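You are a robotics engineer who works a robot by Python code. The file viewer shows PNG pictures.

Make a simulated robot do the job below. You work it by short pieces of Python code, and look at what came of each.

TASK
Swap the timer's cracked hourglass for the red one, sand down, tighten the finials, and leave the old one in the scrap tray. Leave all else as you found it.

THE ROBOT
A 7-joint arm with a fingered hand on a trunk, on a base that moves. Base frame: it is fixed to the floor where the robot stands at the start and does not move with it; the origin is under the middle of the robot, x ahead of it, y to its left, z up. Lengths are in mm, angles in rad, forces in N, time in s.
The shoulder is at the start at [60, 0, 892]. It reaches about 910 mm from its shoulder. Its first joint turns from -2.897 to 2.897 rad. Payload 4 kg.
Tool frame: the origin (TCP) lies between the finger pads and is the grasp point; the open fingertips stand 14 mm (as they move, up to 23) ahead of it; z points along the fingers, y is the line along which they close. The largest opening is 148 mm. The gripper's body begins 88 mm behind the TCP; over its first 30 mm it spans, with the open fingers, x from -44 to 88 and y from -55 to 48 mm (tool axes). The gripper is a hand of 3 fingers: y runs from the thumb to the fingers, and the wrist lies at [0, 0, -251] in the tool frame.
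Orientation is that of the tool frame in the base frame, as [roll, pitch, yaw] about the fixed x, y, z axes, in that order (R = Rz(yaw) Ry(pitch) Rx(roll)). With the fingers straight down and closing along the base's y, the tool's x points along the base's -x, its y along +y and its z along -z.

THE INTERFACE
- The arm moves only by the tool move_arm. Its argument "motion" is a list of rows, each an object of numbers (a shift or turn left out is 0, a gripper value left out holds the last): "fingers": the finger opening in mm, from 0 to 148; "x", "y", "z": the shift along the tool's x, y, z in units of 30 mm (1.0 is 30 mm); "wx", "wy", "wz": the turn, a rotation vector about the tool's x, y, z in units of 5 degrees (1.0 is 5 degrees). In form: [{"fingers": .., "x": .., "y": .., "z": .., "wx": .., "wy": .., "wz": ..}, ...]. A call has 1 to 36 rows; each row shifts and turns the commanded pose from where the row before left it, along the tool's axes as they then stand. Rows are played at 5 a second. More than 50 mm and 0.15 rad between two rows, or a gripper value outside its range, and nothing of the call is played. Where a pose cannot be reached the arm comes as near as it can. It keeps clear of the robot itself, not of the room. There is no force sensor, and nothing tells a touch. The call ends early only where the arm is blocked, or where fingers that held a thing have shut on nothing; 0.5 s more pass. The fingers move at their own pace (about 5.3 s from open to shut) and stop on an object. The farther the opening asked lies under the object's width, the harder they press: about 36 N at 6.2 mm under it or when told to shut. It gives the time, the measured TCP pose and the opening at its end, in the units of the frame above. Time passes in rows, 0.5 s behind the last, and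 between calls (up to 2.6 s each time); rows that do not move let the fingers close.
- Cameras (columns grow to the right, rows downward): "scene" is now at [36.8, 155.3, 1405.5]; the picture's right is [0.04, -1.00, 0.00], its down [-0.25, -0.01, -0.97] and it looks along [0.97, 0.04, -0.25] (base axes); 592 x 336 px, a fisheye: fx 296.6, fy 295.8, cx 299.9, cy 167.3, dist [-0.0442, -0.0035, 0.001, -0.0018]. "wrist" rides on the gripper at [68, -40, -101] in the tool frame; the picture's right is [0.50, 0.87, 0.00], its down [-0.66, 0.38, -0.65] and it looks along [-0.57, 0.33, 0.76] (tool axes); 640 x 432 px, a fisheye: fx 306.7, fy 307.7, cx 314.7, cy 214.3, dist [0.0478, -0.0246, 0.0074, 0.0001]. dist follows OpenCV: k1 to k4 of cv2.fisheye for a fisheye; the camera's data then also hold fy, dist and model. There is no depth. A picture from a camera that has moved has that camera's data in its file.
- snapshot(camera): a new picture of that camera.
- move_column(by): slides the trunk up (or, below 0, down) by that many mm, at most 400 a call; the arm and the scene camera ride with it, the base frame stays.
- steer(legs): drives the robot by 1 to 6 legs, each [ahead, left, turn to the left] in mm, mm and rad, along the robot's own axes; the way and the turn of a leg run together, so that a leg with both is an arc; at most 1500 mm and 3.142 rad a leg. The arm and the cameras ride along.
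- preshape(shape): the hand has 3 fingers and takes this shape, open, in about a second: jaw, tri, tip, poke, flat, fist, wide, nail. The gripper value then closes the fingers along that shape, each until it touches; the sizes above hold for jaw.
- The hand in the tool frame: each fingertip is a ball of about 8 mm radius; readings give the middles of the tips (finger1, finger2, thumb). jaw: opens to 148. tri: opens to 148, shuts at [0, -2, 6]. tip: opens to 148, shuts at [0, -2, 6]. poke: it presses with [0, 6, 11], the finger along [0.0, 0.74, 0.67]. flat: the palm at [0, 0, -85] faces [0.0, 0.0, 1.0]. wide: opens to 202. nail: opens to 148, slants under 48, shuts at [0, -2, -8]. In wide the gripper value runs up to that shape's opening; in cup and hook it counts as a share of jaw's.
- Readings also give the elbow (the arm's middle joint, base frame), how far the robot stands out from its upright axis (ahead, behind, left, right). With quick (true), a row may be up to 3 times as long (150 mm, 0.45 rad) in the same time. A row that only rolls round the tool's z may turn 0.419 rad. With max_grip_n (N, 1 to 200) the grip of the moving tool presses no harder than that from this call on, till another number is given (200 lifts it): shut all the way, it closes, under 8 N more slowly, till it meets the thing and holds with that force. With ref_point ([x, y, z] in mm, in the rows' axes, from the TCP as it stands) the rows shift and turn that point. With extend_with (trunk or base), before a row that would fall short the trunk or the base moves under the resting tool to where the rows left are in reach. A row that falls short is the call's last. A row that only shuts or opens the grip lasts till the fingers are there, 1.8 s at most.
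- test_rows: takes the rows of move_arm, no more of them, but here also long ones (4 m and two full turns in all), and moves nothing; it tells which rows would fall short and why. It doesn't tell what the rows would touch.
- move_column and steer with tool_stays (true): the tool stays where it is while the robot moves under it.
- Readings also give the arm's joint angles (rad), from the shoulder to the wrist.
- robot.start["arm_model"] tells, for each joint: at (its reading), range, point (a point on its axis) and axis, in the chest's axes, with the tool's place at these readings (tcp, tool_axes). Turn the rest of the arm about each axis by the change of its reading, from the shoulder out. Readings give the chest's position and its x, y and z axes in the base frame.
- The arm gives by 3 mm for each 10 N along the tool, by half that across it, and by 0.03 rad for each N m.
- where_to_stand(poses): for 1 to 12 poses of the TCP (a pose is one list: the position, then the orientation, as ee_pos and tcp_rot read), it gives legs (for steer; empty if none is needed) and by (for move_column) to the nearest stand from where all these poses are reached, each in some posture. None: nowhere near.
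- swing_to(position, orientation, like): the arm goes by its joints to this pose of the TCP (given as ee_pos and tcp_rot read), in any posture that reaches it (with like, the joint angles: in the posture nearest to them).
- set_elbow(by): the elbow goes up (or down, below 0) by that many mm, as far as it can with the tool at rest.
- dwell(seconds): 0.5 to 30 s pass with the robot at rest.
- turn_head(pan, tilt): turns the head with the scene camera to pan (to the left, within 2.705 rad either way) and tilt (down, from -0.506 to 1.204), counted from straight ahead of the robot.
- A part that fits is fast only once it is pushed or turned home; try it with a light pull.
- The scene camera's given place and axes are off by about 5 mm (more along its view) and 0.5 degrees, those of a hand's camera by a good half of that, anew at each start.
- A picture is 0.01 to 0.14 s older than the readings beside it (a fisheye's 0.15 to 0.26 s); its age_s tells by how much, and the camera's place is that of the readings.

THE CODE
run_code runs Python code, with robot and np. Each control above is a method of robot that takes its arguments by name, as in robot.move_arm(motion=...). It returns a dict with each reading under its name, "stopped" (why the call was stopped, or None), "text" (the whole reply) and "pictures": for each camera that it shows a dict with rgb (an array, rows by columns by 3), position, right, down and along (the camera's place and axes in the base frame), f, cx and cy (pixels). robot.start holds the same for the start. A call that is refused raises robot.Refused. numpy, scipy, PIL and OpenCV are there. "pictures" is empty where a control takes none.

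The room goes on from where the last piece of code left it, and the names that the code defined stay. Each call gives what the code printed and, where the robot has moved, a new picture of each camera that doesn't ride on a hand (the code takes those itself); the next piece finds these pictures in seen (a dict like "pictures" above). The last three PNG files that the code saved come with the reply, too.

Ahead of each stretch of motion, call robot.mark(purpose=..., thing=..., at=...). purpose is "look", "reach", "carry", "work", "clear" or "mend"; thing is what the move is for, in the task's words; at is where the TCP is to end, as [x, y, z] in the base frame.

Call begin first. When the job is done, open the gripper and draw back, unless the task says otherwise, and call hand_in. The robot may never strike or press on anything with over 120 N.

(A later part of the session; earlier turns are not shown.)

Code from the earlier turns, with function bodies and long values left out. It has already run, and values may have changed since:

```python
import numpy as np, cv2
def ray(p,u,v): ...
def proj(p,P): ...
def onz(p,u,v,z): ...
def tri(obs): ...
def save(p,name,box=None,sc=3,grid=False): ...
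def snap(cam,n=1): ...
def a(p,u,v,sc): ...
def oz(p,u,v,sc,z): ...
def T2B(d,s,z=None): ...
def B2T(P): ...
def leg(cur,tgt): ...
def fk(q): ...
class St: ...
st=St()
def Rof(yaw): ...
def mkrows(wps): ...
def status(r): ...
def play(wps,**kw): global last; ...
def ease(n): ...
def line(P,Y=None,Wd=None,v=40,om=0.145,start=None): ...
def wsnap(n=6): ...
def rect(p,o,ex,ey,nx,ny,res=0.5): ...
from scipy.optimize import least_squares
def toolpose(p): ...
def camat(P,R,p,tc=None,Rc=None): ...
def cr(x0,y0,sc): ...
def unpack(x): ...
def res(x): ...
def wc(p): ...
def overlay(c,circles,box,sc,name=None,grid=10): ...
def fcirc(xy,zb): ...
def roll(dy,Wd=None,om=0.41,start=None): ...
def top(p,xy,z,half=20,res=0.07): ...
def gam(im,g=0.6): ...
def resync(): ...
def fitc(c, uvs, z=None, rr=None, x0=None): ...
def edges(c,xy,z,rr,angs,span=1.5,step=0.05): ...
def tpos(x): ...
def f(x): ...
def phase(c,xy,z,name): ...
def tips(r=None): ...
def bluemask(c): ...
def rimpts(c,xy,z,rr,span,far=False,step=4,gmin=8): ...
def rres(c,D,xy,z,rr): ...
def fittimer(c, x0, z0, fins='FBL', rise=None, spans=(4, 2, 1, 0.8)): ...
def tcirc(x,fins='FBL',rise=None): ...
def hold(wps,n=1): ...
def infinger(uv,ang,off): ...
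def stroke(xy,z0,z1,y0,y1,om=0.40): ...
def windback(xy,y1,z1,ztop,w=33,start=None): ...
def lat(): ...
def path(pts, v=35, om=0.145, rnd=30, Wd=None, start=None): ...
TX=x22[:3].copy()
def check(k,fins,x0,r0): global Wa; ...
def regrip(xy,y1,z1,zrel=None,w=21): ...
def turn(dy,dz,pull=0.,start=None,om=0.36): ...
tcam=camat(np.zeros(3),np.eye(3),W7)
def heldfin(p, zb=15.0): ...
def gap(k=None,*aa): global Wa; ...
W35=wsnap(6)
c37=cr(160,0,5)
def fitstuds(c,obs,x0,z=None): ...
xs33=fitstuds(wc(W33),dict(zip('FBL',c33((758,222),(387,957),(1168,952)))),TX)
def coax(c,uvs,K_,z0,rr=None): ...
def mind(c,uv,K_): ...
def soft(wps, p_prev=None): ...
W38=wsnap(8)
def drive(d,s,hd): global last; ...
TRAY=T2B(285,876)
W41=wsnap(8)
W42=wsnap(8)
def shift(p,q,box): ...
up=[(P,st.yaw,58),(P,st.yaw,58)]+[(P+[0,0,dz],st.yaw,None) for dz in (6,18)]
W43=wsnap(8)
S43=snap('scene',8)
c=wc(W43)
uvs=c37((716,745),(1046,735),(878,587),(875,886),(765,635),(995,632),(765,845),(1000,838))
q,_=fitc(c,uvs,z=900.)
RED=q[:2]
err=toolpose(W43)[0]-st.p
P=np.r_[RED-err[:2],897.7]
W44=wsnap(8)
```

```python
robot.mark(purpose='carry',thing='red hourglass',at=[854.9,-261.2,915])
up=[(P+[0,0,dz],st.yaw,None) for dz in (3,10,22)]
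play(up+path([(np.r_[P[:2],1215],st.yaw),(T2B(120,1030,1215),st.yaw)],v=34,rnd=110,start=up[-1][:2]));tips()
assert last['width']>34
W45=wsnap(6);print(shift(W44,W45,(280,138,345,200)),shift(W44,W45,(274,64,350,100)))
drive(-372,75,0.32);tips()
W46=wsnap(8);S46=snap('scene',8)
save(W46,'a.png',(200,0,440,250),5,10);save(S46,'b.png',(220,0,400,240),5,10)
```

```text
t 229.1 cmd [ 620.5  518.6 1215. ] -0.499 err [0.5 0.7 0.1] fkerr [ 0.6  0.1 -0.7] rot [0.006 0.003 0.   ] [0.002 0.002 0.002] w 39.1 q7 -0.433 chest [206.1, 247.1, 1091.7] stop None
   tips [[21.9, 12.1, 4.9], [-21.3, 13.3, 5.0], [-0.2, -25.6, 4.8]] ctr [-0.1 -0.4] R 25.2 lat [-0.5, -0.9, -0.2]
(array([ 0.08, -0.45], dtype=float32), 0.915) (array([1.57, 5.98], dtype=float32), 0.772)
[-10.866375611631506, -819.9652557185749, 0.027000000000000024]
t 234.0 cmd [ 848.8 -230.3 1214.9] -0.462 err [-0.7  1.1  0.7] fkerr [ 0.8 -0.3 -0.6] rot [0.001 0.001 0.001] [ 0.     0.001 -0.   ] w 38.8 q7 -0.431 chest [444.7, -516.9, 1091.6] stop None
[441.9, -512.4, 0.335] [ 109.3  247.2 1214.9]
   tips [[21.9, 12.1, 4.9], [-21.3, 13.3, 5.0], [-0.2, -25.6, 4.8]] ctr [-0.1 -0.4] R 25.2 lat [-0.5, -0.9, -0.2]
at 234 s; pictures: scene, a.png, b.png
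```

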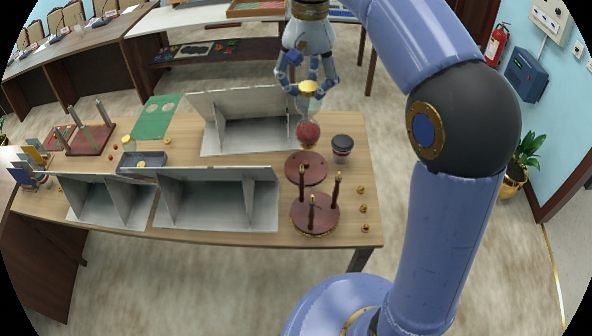

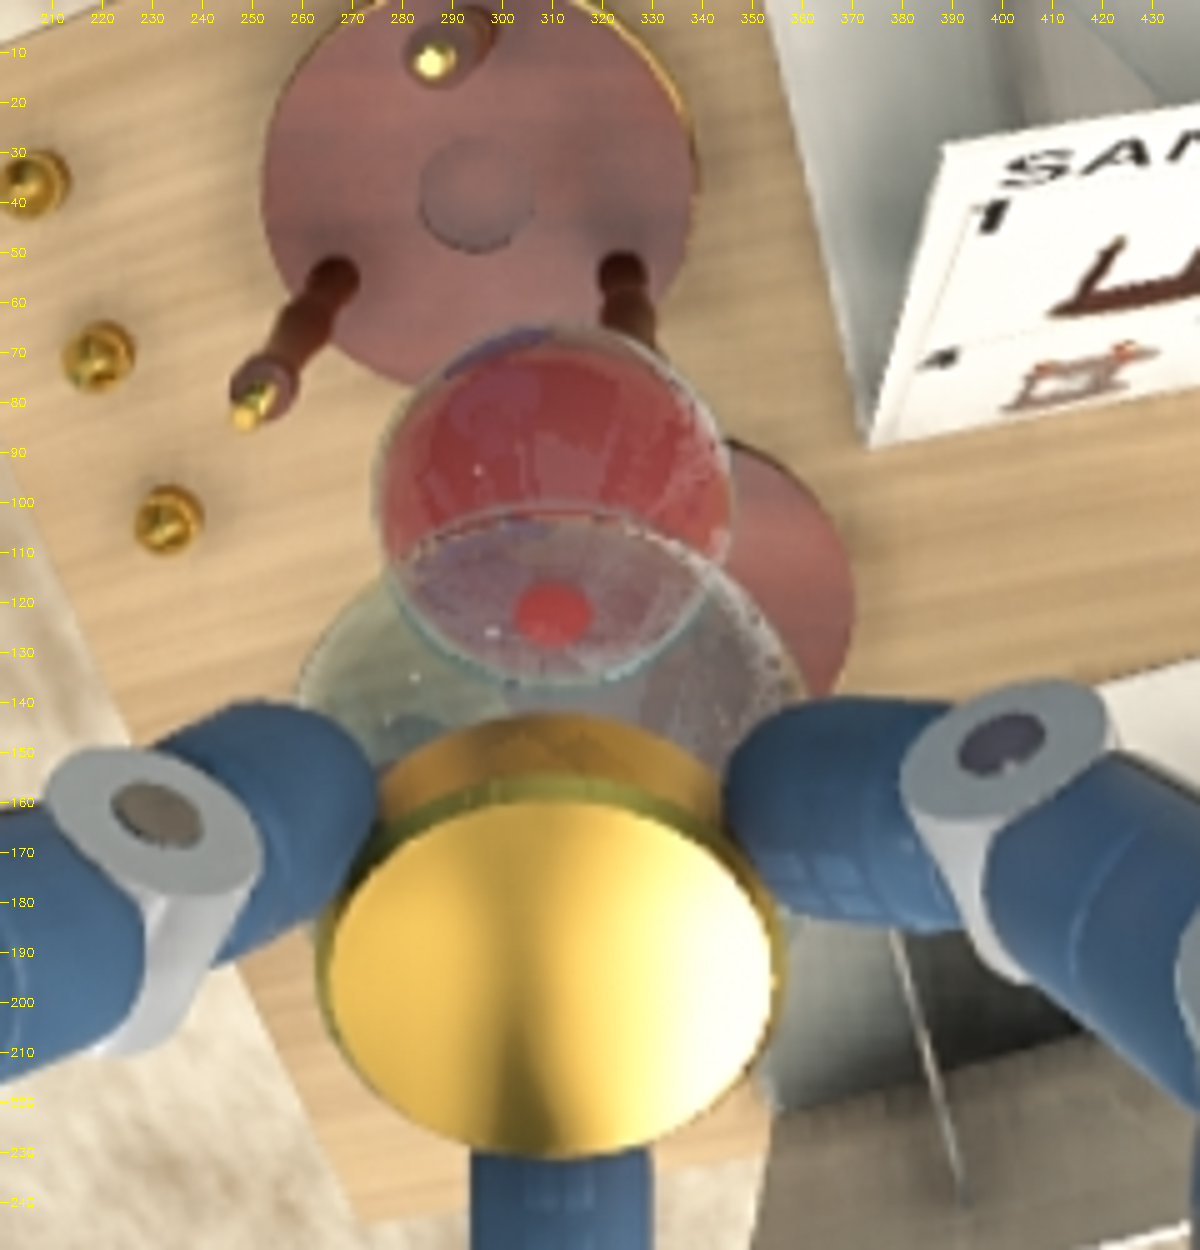

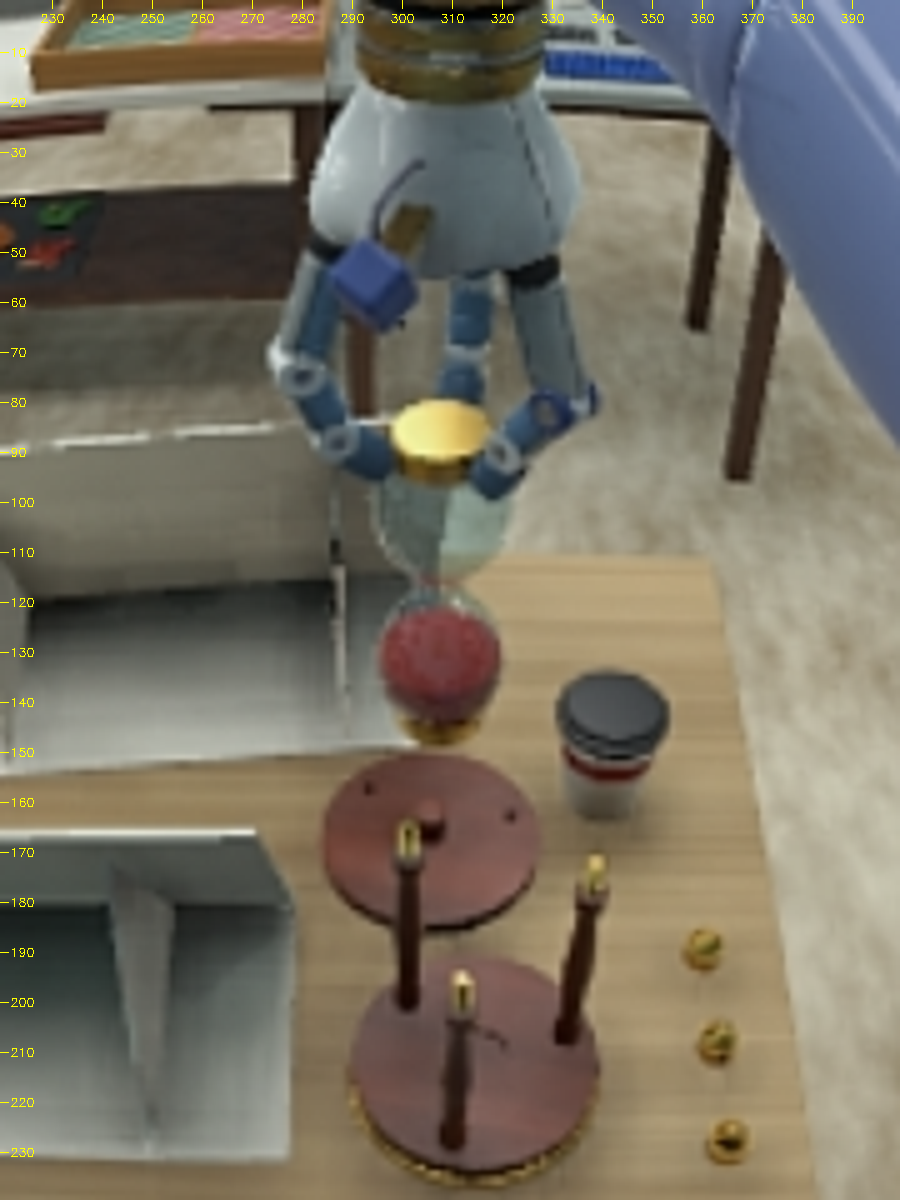

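```python
c=wc(W46);c46=cr(200,0,5)
def fitcirc(c,xy,z,rr,spans=(3,2,1.2),far=False,freez=True,gmin=6,step=3,quiet=False):
    x=np.r_[xy,z]
    for sp in spans:
        D=rimpts(c,x[:2],x[2],rr,sp,far=far,step=step,gmin=gmin)
        s_=least_squares(lambda x:np.r_[rres(c,D,x[:2],x[2],rr),(x[2]-z)*(0.01 if freez else 100)],x,loss='cauchy' if freez else 'soft_l1',f_scale=sp/4);x=s_.x
    if not quiet: print('circle',x.round(2),len(D),np.median(abs(s_.fun)).round(2))
    return x
print('recess',fitc(c,c46((418,197),(536,193),(477,254),(476,136),(435,237),(519,236)),z=763.))
print('base',fitc(c,c46((260,190),(275,270),(340,350),(410,383),(693,170),(680,260),(290,70)),z=763.))
print('studs',[onz(c,*uv,937).round(1) for uv in c46((431,62),(246,416))],tpos(xs33))
fitcirc(wc(W38),[854.9,-261.2],763,75.,far=True,freez=False)
def glassintool(p):
    c=dict(tcam);c['rgb']=p['rgb'];return c
tg=glassintool(W46)
print('red: cap',fitc(tg,c46((332,975),(775,970),(552,801),(552,1159)),z=-2.5),'waist',onz(tg,*c46((553,613))[0],77.5),'bulb sides',onz(tg,*c46((553,500))[0],125))
print('old: cap',fitc(tg,c37((548,990),(993,985),(770,813),(770,1167)),z=-3),'low',onz(tg,*c37((772,437))[0],149.5))
print('red low cap near edge',onz(tg,310,64.7,155.5),'axis px',proj(tg,[[0,0,0],[0,0,77],[0,0,157]]))
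```

```text
recess (array([ 855.57, -261.5 ,   20.64]), array([-0.5, -0.3,  0.4,  0.4,  0.1, -0.1]))
base (array([ 853.31, -262.46,   75.15]), array([-1. ,  0.5,  0.5, -0.4, -0.2,  0.2,  0.5]))
studs [array([ 797.1, -264.7,  937. ]), array([ 886.1, -309.1,  937. ])] {'F': array([ 796.98213736, -264.7867189 ]), 'B': array([ 887.01034911, -309.36161195]), 'L': array([ 880.59923298, -209.107447  ])}
circle [ 854.1  -261.45  763.  ] 81 0.29
red: cap (array([ 0.28, -1.05, 18.42]), array([-0.1, -0.1,  0.2,  0.1])) waist [-1.40124519 -1.1103204  77.5       ] bulb sides [ -3.32080212  -0.61910394 125.        ]
old: cap (array([ 0.45,  0.47, 18.39]), array([-0. , -0. ,  0.1,  0. ])) low [  0.27029092   0.64515537 149.5       ]
red low cap near edge [ 13.97974195 -11.06970451 155.5       ] axis px [[312.21969461 196.6513301 ]
 [312.84341673 121.55825445]
 [313.18760296  84.30273067]]
at 234 s; pictures: none, as the robot has not moved
```

```python
xy=np.array([852.7,-258.7])
play(soft(path([(np.r_[xy,1130],-0.476),(np.r_[xy,926],-0.476)],v=28,rnd=25)));tips()
W47=wsnap(10);S47=snap('scene',8);c=wc(W47)
xb_=fitcirc(c,[854.9,-261.2],763,75.,far=True,freez=False)
Pt,Rt=toolpose(W47);gb=Pt+Rt@[-3.2,-1.15,157];print('glass bottom',gb)
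overlay(c,[(xb_[:2],763,75),(xb_[:2],763,21),(gb[:2],gb[2],20)]+[(v,937,3.3) for v in tpos(xs33).values()],(190,0,440,290),5,'a.png');
save(S47,'b.png',(275,130,365,245),9,10)
```

```text
t 237.1 cmd [ 852.7 -258.7  926. ] -0.476 err [-0.3  0.3  0.8] fkerr [-0.3  0.6 -0.1] rot [0.001 0.001 0.007] [-0.     0.003  0.01 ] w 38.8 q7 -0.459 chest [444.8, -516.8, 1091.6] stop None
   tips [[21.9, 12.1, 4.9], [-21.3, 13.3, 5.0], [-0.2, -25.6, 4.8]] ctr [-0.1 -0.4] R 25.2 lat [-0.5, -0.9, -0.2]
circle [ 854.26 -261.8   763.  ] 76 0.39
glass bottom [ 854.62417875 -260.84741813  769.24396678]
at 237 s; pictures: scene, a.png, b.png
```

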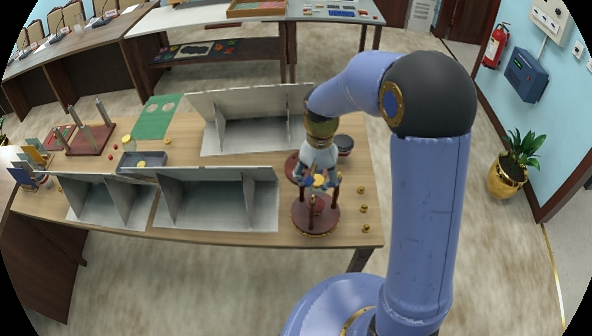

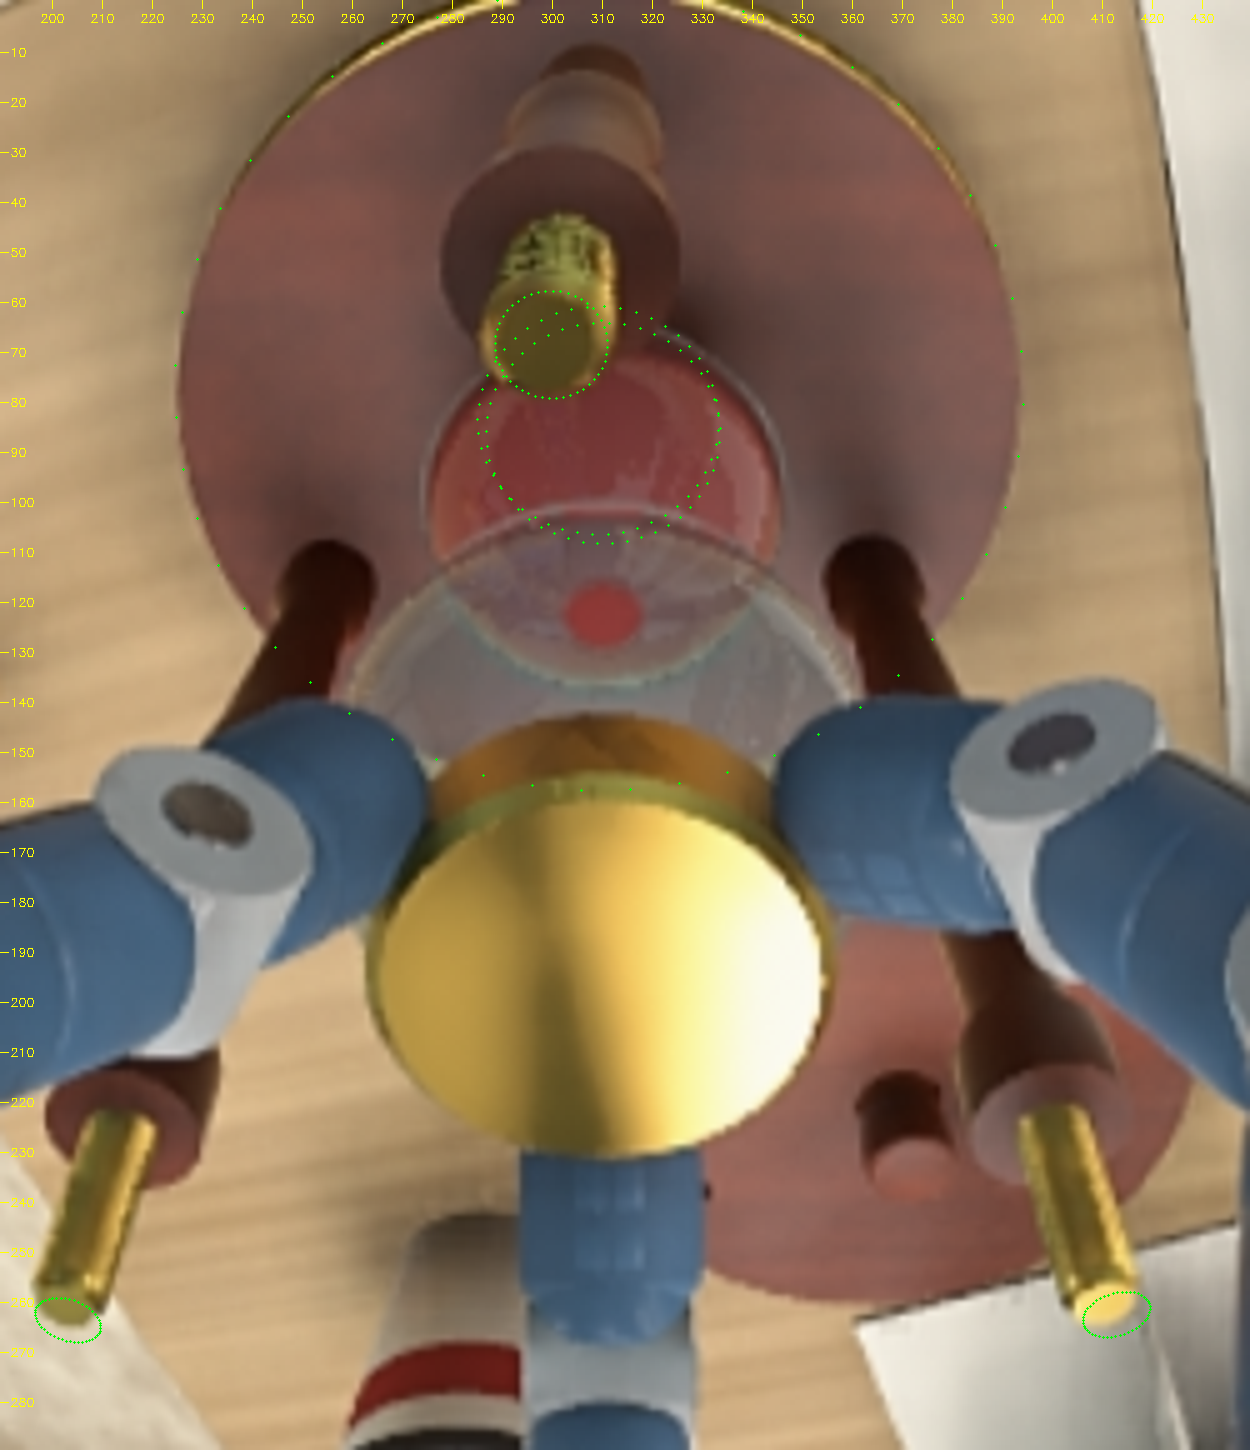

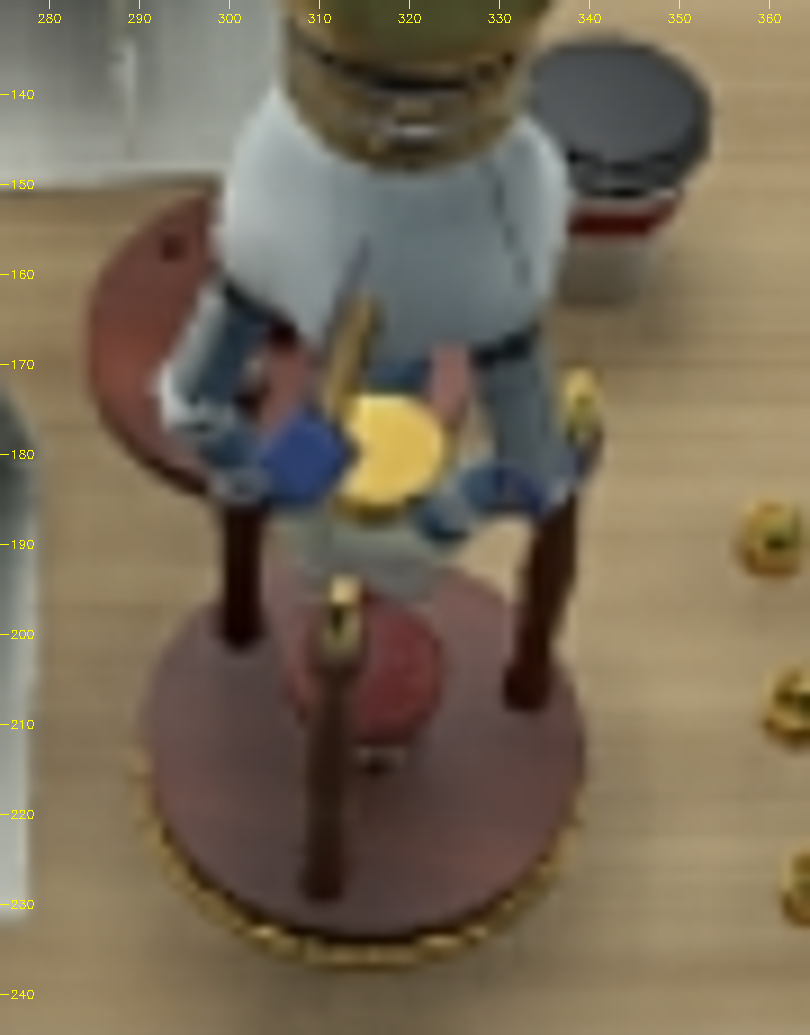

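```python
xy=xy+[0.1,-0.8]
play([(np.r_[xy,z],st.yaw,None) for z in (923.5,921,919,917,915.3,914.2,913.8,913.7)]);tips()
W48=wsnap(10);c=wc(W48)
print('cap shift',shift(W47,W48,(280,138,345,200)))
xc=fitcirc(c,[852,-260],916.5,18.4,spans=(2,1,0.7))
overlay(c,[(xc[:2],xc[2],18.4)]+[(v,937,3.3) for v in tpos(xs33).values()],(190,0,440,290),5,'a.png');
```

```text
t 238.8 cmd [ 852.8 -259.5  913.7] -0.476 err [-0.6  0.   2.1] fkerr [0.6 0.1 1.2] rot [0.001 0.001 0.007] [0.    0.001 0.007] w 38.8 q7 -0.457 chest [444.7, -516.9, 1091.7] stop None
   tips [[21.9, 12.1, 4.9], [-21.3, 13.3, 5.0], [-0.2, -25.6, 4.8]] ctr [-0.1 -0.4] R 25.2 lat [-0.5, -0.9, -0.2]
cap shift (array([-0.21,  0.74], dtype=float32), 0.996)
circle [ 851.6  -260.81  918.4 ] 100 0.13
at 239 s; pictures: scene, a.png
```

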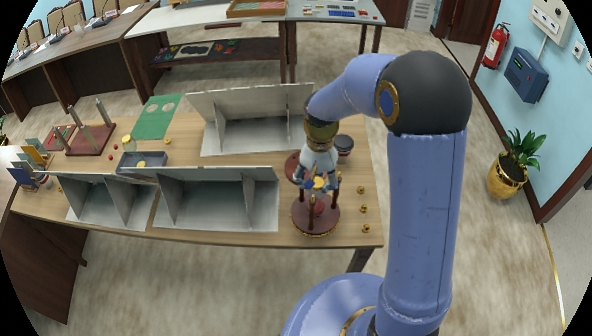

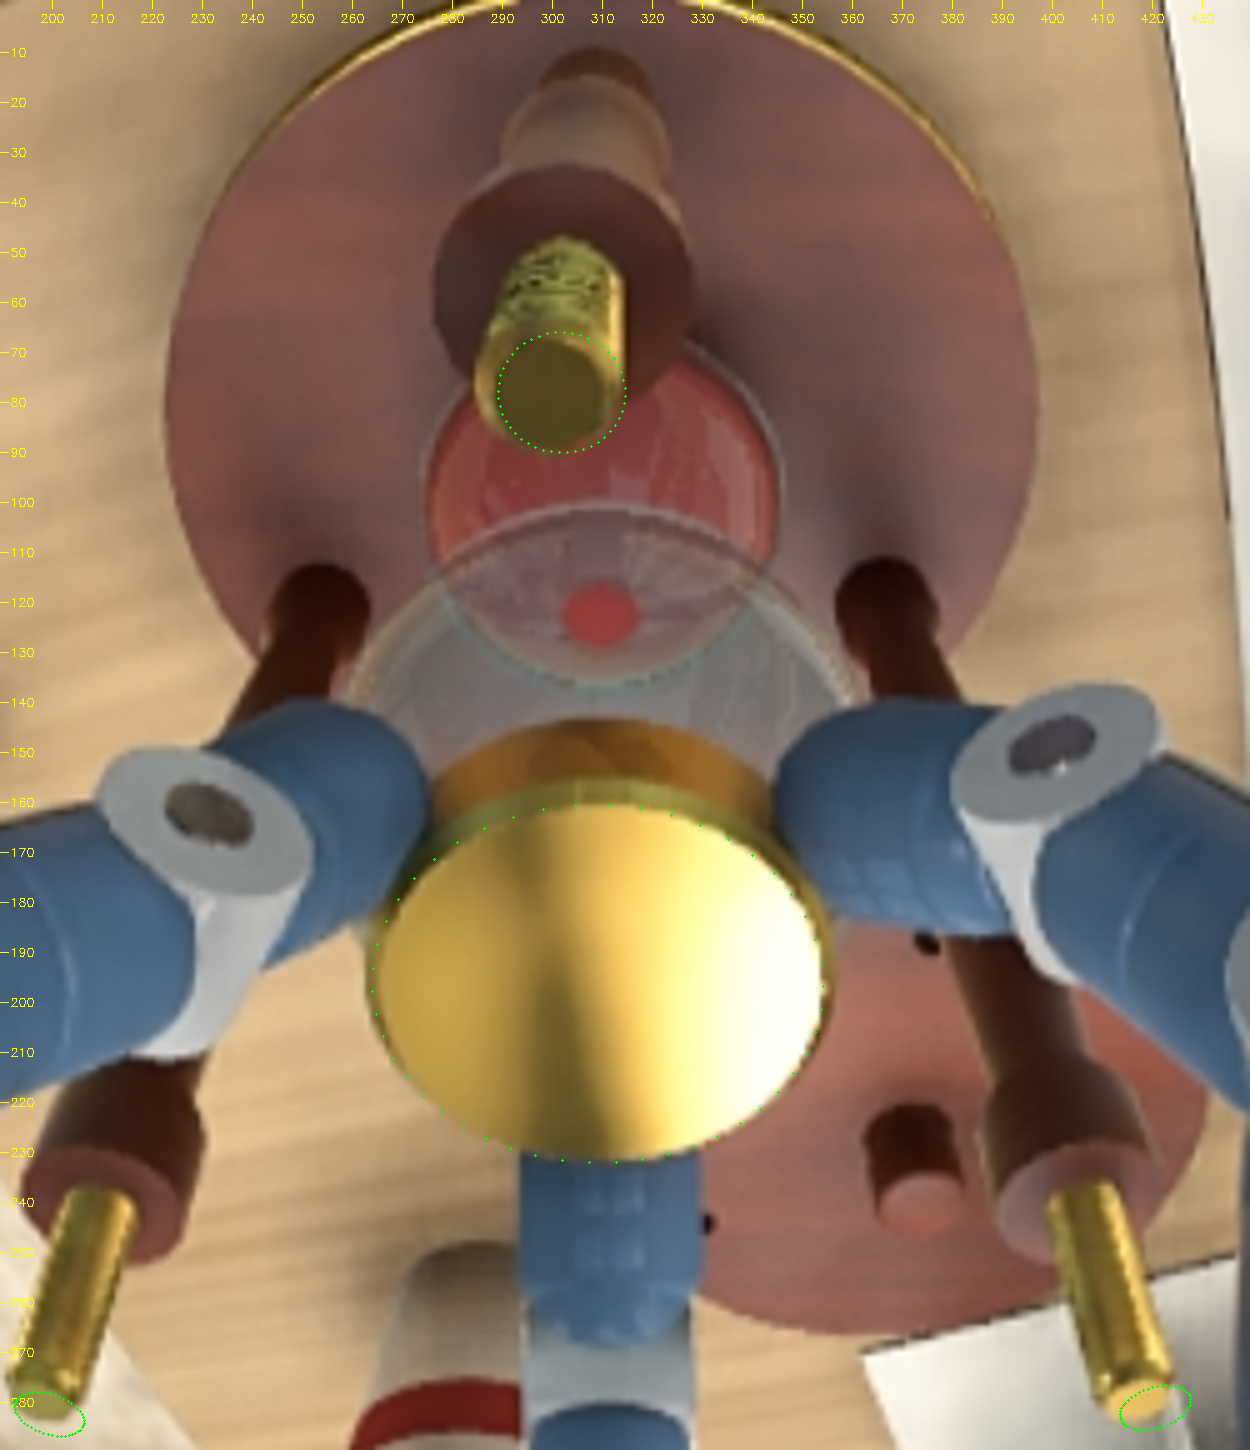

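```python
P=np.r_[xy+[2.4,-0.6],913.7]
play([((st.p+P)/2,st.yaw,None),(P,st.yaw,None),(P,st.yaw,52)]);
W49=wsnap(10);c=wc(W49)
xc=fitcirc(c,[854.5,-261],916.5,18.4,spans=(2,1,0.7)); xo=fitcirc(wc(W38),[854.5,-261],916.5,18.4,spans=(2,1,0.7))
overlay(c,[(xc[:2],xc[2],18.4)]+[(v,937,3.3) for v in tpos(xs33).values()],(190,0,440,290),5,'a.png');
```

```text
t 240.5 cmd [ 855.2 -260.1  913.7] -0.476 err [-2.1  1.4  0.5] fkerr [-0.3  0.7 -0. ] rot [0.001 0.001 0.007] [0.001 0.001 0.006] w 50.6 q7 -0.459 chest [444.7, -516.9, 1091.6] stop None
circle [ 855.03 -261.25  917.21] 100 0.05
circle [ 854.78 -261.52  917.48] 101 0.08
at 240 s; pictures: scene, a.png
```

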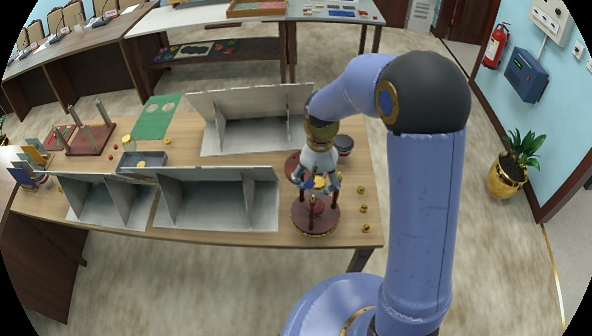

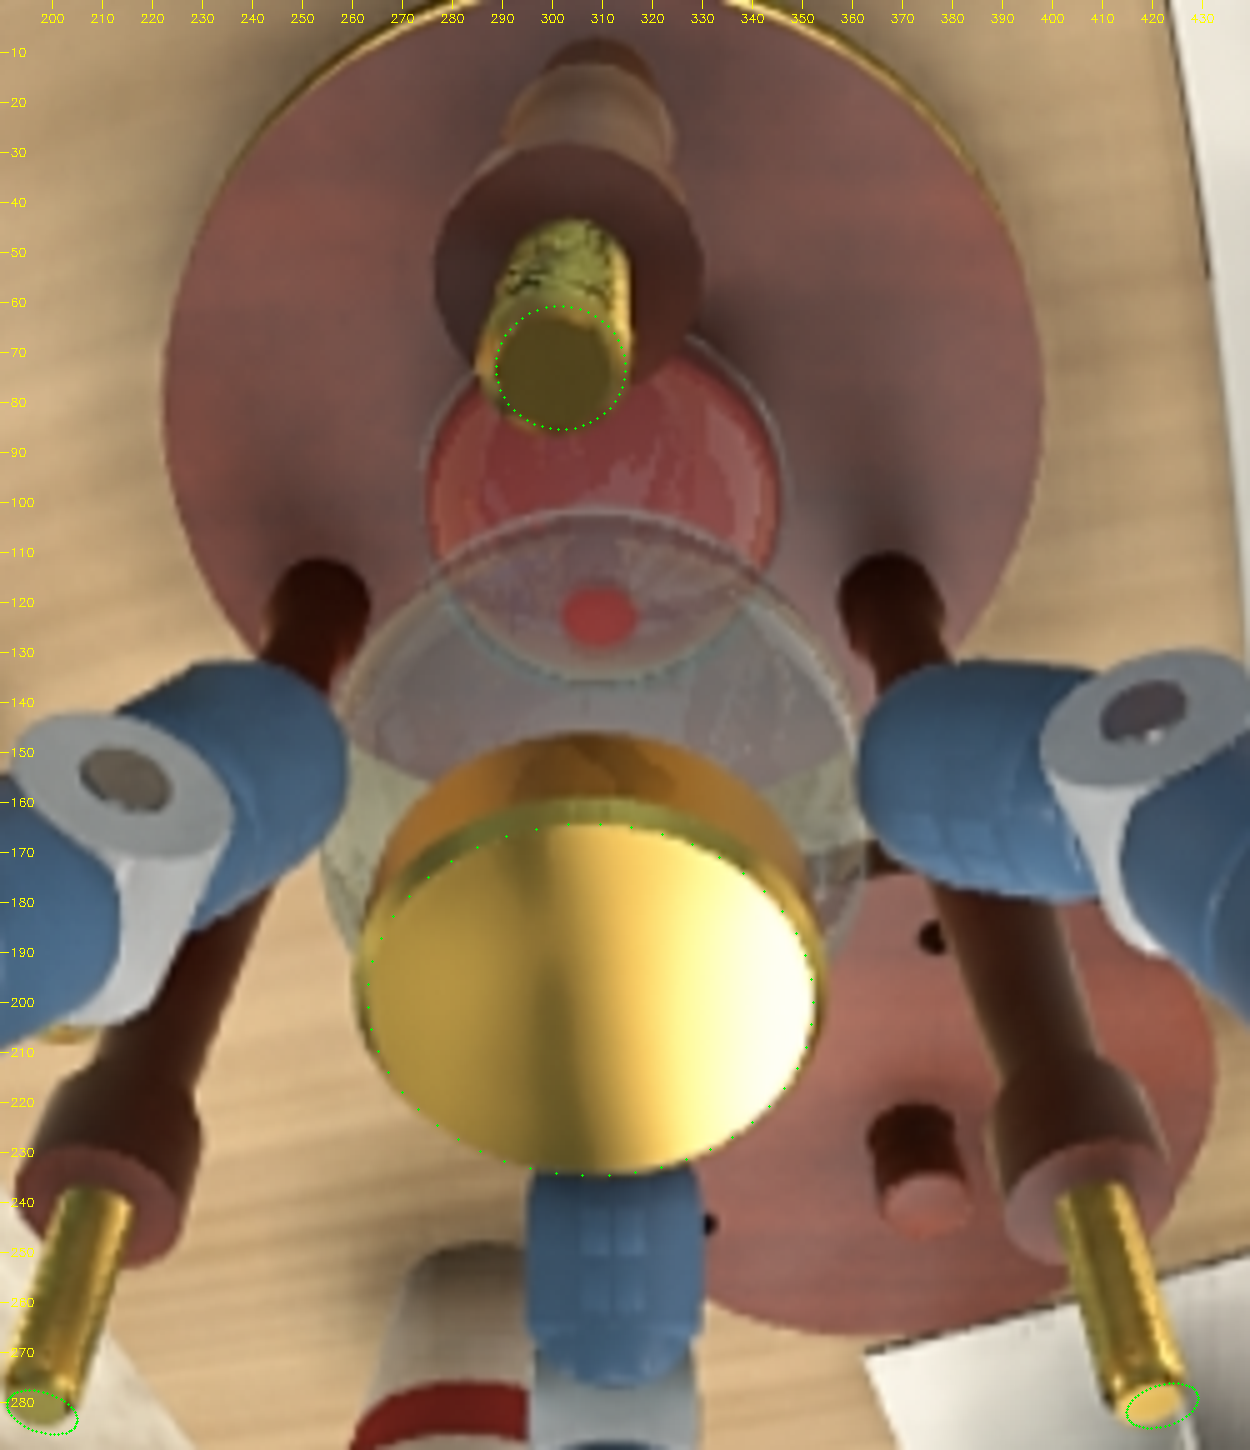

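```python
st.yaw+=0.005
c49=cr(190,0,5);xs49=fitstuds(c,dict(zip('FBL',c49((557,372),(37,1406),(1148,1404)))),TX)
PK=np.array([1017.6,-180.3])
robot.mark(purpose='reach',thing="timer's top plate",at=[*PK.tolist(),772])
Y=-0.476
up=[(np.r_[855.8,-261.3,z],Y,None) for z in (919,930)]
wp=up+path([(np.r_[855.8,-261.3,985],Y),(np.r_[PK,985],Y),(np.r_[PK,800],Y)],v=35,rnd=30,start=up[-1][:2])
wp=[(p,y,34 if i>=4 else None) for i,(p,y,_) in enumerate(wp)]
play(soft(wp))
W50=wsnap(8);c=wc(W50);x50=fittimer(c,[*PK,3.19],756,'')
overlay(c,tcirc(x50,''),(160,0,470,270),5,'a.png');
```

```text
studs [ 855.368 -261.68     3.198  936.123] [-0.   0.1 -0.2 -0.2  0.2 -0. ]
t 244.1 cmd [1017.6 -180.3  800. ] -0.476 err [-1.4 -0.9 -0.8] fkerr [-0.2 -0.3 -0.6] rot [ 0.002  0.002 -0.002] [ 0.001  0.001 -0.002] w 34.2 q7 -0.499 chest [444.7, -516.9, 1091.6] stop None
timer [1018.801 -180.256    3.201  752.757    0.   ] n [79] med 0.07 {'F': array([ 960.9, -183.7]), 'B': array([1050.8, -228.7]), 'L': array([1044.7, -128.4])}
at 244 s; pictures: scene, a.png
```

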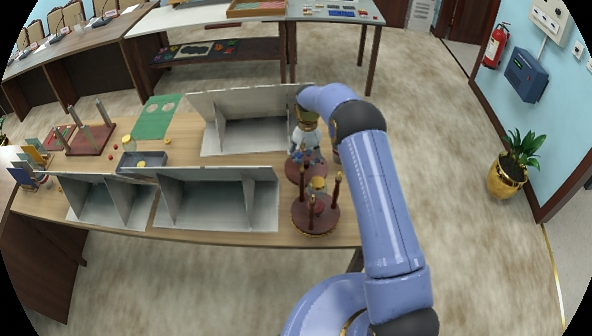

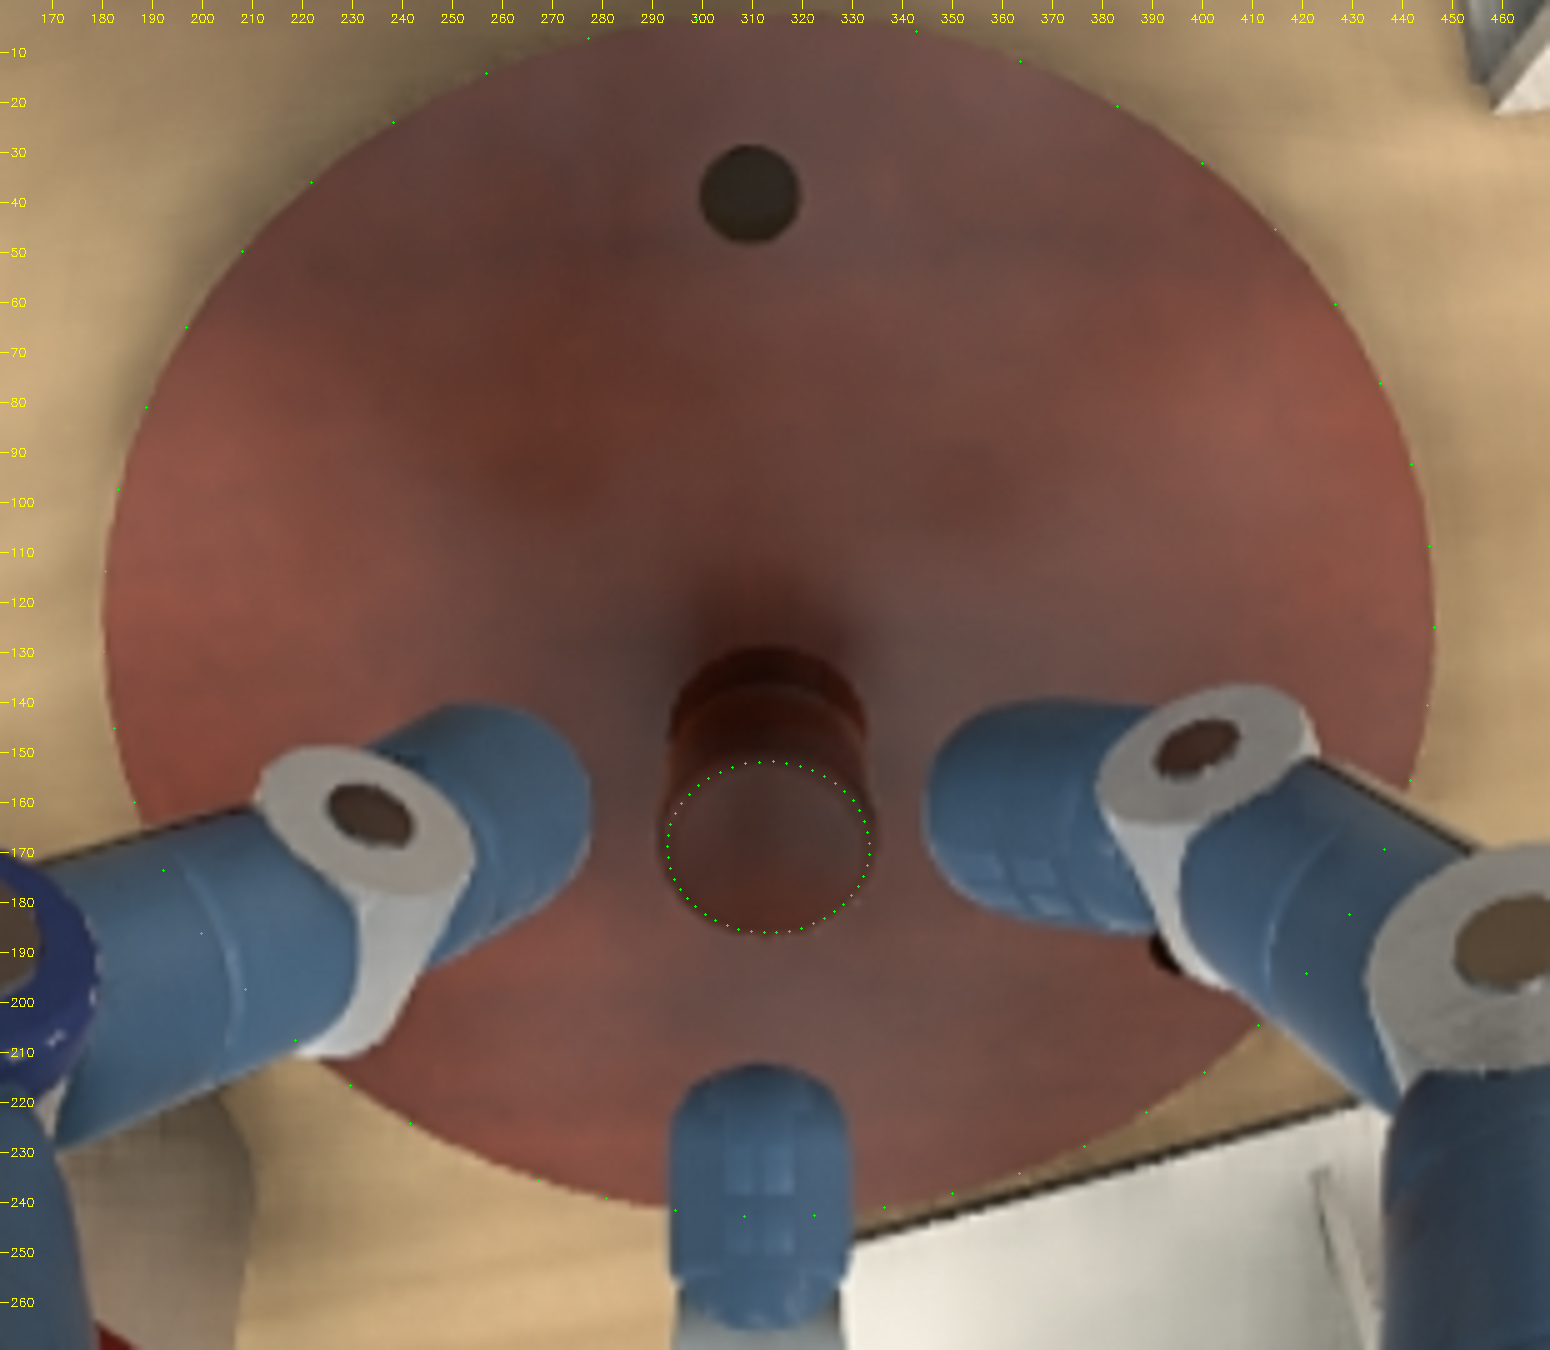

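```python
P=np.array([1019.1,-179.9,769.8])
play(soft(line(P,v=12))+[(P,Y,17)],max_grip_n=9);tips()
W51=wsnap(8);c=wc(W51);x51=fittimer(c,[*PK,3.19],753.5,'')
def plateintool(p,z0=15.5):
    c=dict(tcam);c['rgb']=p['rgb']
    x=fitcirc(c,[0,0],z0,74.7,spans=(4,2,1),far=True,quiet=True)
    h=fitcirc(c,x[:2]+58*np.array([np.cos(-0.54),np.sin(-0.54)]),x[2],4.7,spans=(2.5,1.5,0.8),freez=False,step=8,gmin=3,quiet=True)
    d=h[:2]-x[:2];print('   plate in tool',x.round(2),'hole',h[:2].round(2),'r',np.linalg.norm(d).round(2),'ang',np.arctan2(d[1],d[0]).round(4));return x,np.arctan2(d[1],d[0])
plateintool(W35);xp,ap=plateintool(W51)
robot.mark(purpose='carry',thing="timer's top plate",at=[855,-261.3,942])
FR=np.array([855.1,-261.4,3.201])
Y=FR[2]-np.pi+ap; xy=FR[:2]-(Rof(Y)@np.r_[xp[:2],0])[:2]+[0.5,-0.4]; print(Y,xy)
up=[(P+[0,0,dz],st.yaw,None) for dz in (3,10,22)]
play(soft(up+path([(np.r_[P[:2],995],st.yaw),(np.r_[xy,995],Y),(np.r_[xy,972],Y)],v=28,rnd=22,start=up[-1][:2])));tips()
W52=wsnap(10);c=wc(W52);xp,ap=plateintool(W52)
q=dict(c);q['rgb']=gam(c['rgb']);overlay(q,[(v,936.5,3.1) for v in tpos(FR).values()],(280,20,345,75),14,'a.png');save(W52,'b.png',sc=2)
```

```text
t 246.4 cmd [1019.1 -179.9  769.8] -0.476 err [-1.1 -0.1 -0.7] fkerr [-0.4  0.6 -1.3] rot [ 0.002  0.002 -0.002] [ 0.001  0.002 -0.001] w 20.4 q7 -0.499 chest [444.8, -516.8, 1091.6] stop None
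   tips [[14.3, 7.8, 5.0], [-14.9, 7.8, 5.9], [-0.6, -16.5, 4.9]] ctr [-0.3  0. ] R 16.5 lat [-0.4, 0.7, -0.6]
timer [1018.854 -180.705    3.187  752.988    0.   ] n [81] med 0.07 {'F': array([ 960.9, -183.3]), 'B': array([1050.1, -229.6]), 'L': array([1045.5, -129.2])}
   plate in tool [-0.82  0.81 14.71] hole [ 49.58 -29.16] r 58.64 ang -0.5363
   plate in tool [-0.73 -0.77 16.07] hole [ 48.56 -31.15] r 57.9 ang -0.5524
-0.4929663455482367 [ 855.32231722 -260.77915177]
t 250.9 cmd [ 855.3 -260.8  972. ] -0.493 err [-1.3 -0.  -0.4] fkerr [-0.9  1.  -0.9] rot [ 0.003 -0.    -0.004] [ 0.003 -0.001 -0.002] w 20.4 q7 -0.442 chest [444.9, -516.7, 1091.6] stop None
   tips [[14.3, 7.8, 5.0], [-13.3, 7.5, 4.9], [-0.6, -16.5, 4.9]] ctr [ 0.6 -0.5] R 16.0 lat [-0.4, 0.2, -0.6]
   plate in tool [-0.64 -0.83 16.24] hole [ 48.79 -30.62] r 57.71 ang -0.5425
at 251 s; pictures: scene, a.png, b.png
```

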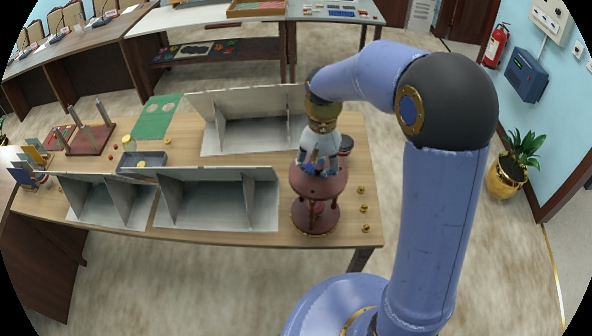

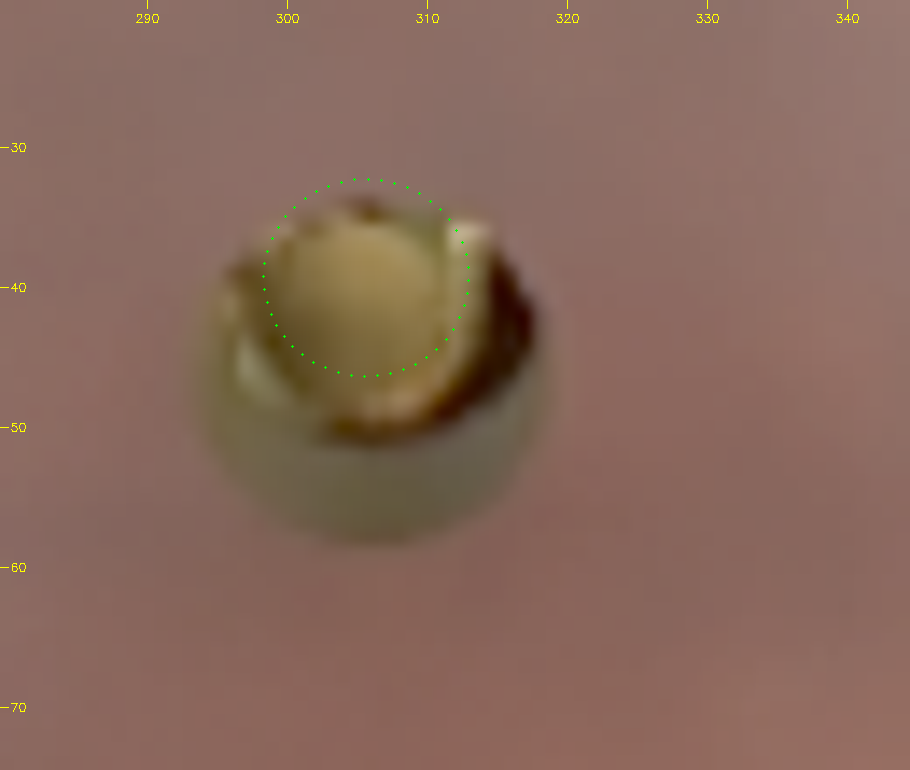

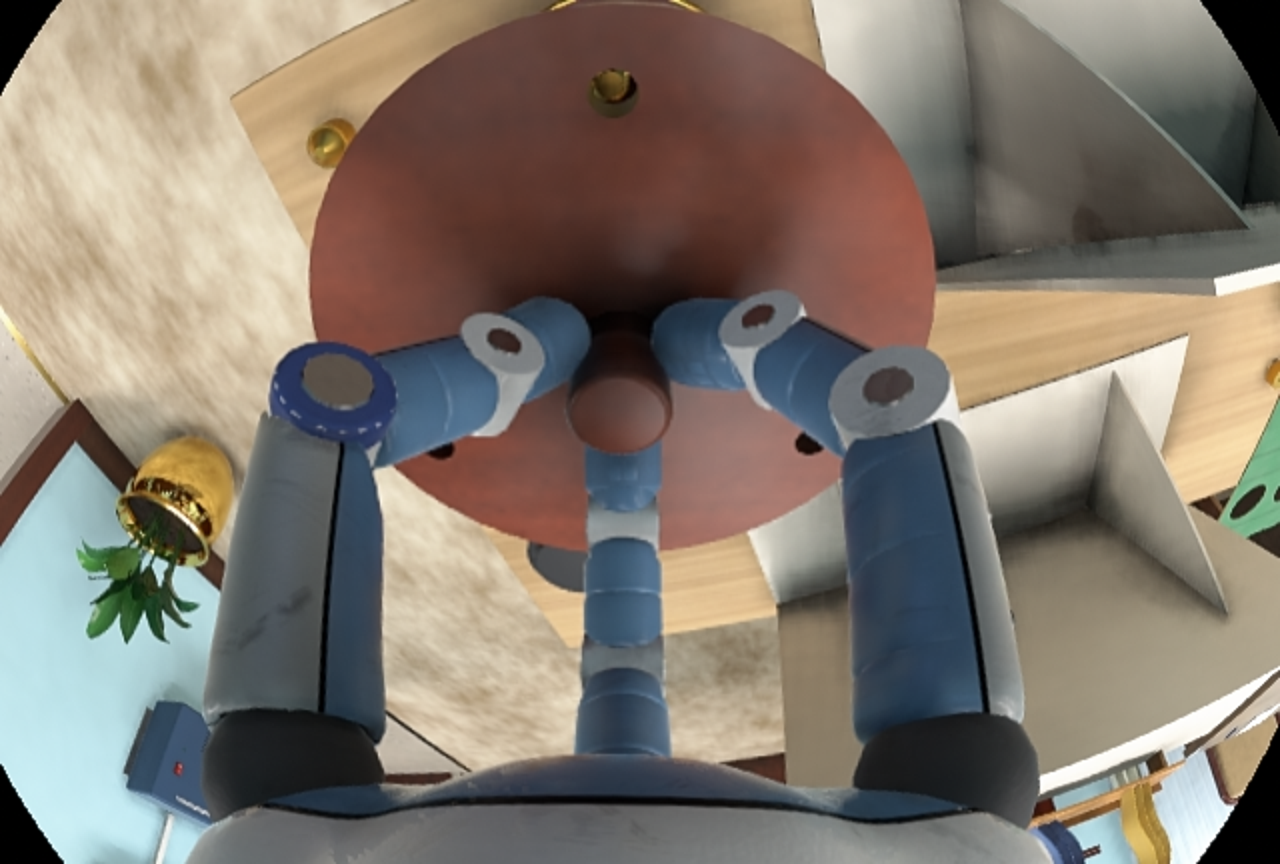

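```python
xy=xy+[0.85,0.0];Y=-0.481
play([(np.r_[xy,z],Y,None) for z in (971,969.5,968,966,963.5,961,960.3,960.2)]);tips()
W53=wsnap(8);plateintool(W53)
save(gam(W53['rgb']),'b.png',(140,0,490,290),4,20)
```

```text
t 252.7 cmd [ 856.2 -260.8  960.2] -0.481 err [-1.5 -0.5  0.4] fkerr [-0.   0.1 -0.4] rot [ 0.004 -0.002 -0.008] [ 0.004 -0.    -0.008] w 20.4 q7 -0.45 chest [444.8, -516.8, 1091.6] stop None
   tips [[14.3, 7.8, 5.0], [-13.3, 7.5, 4.9], [-0.6, -16.5, 4.9]] ctr [ 0.6 -0.5] R 16.0 lat [-0.4, 0.2, -0.6]
   plate in tool [-0.62 -0.81 16.26] hole [ 48.67 -30.76] r 57.67 ang -0.5459
at 253 s; pictures: scene, b.png
```

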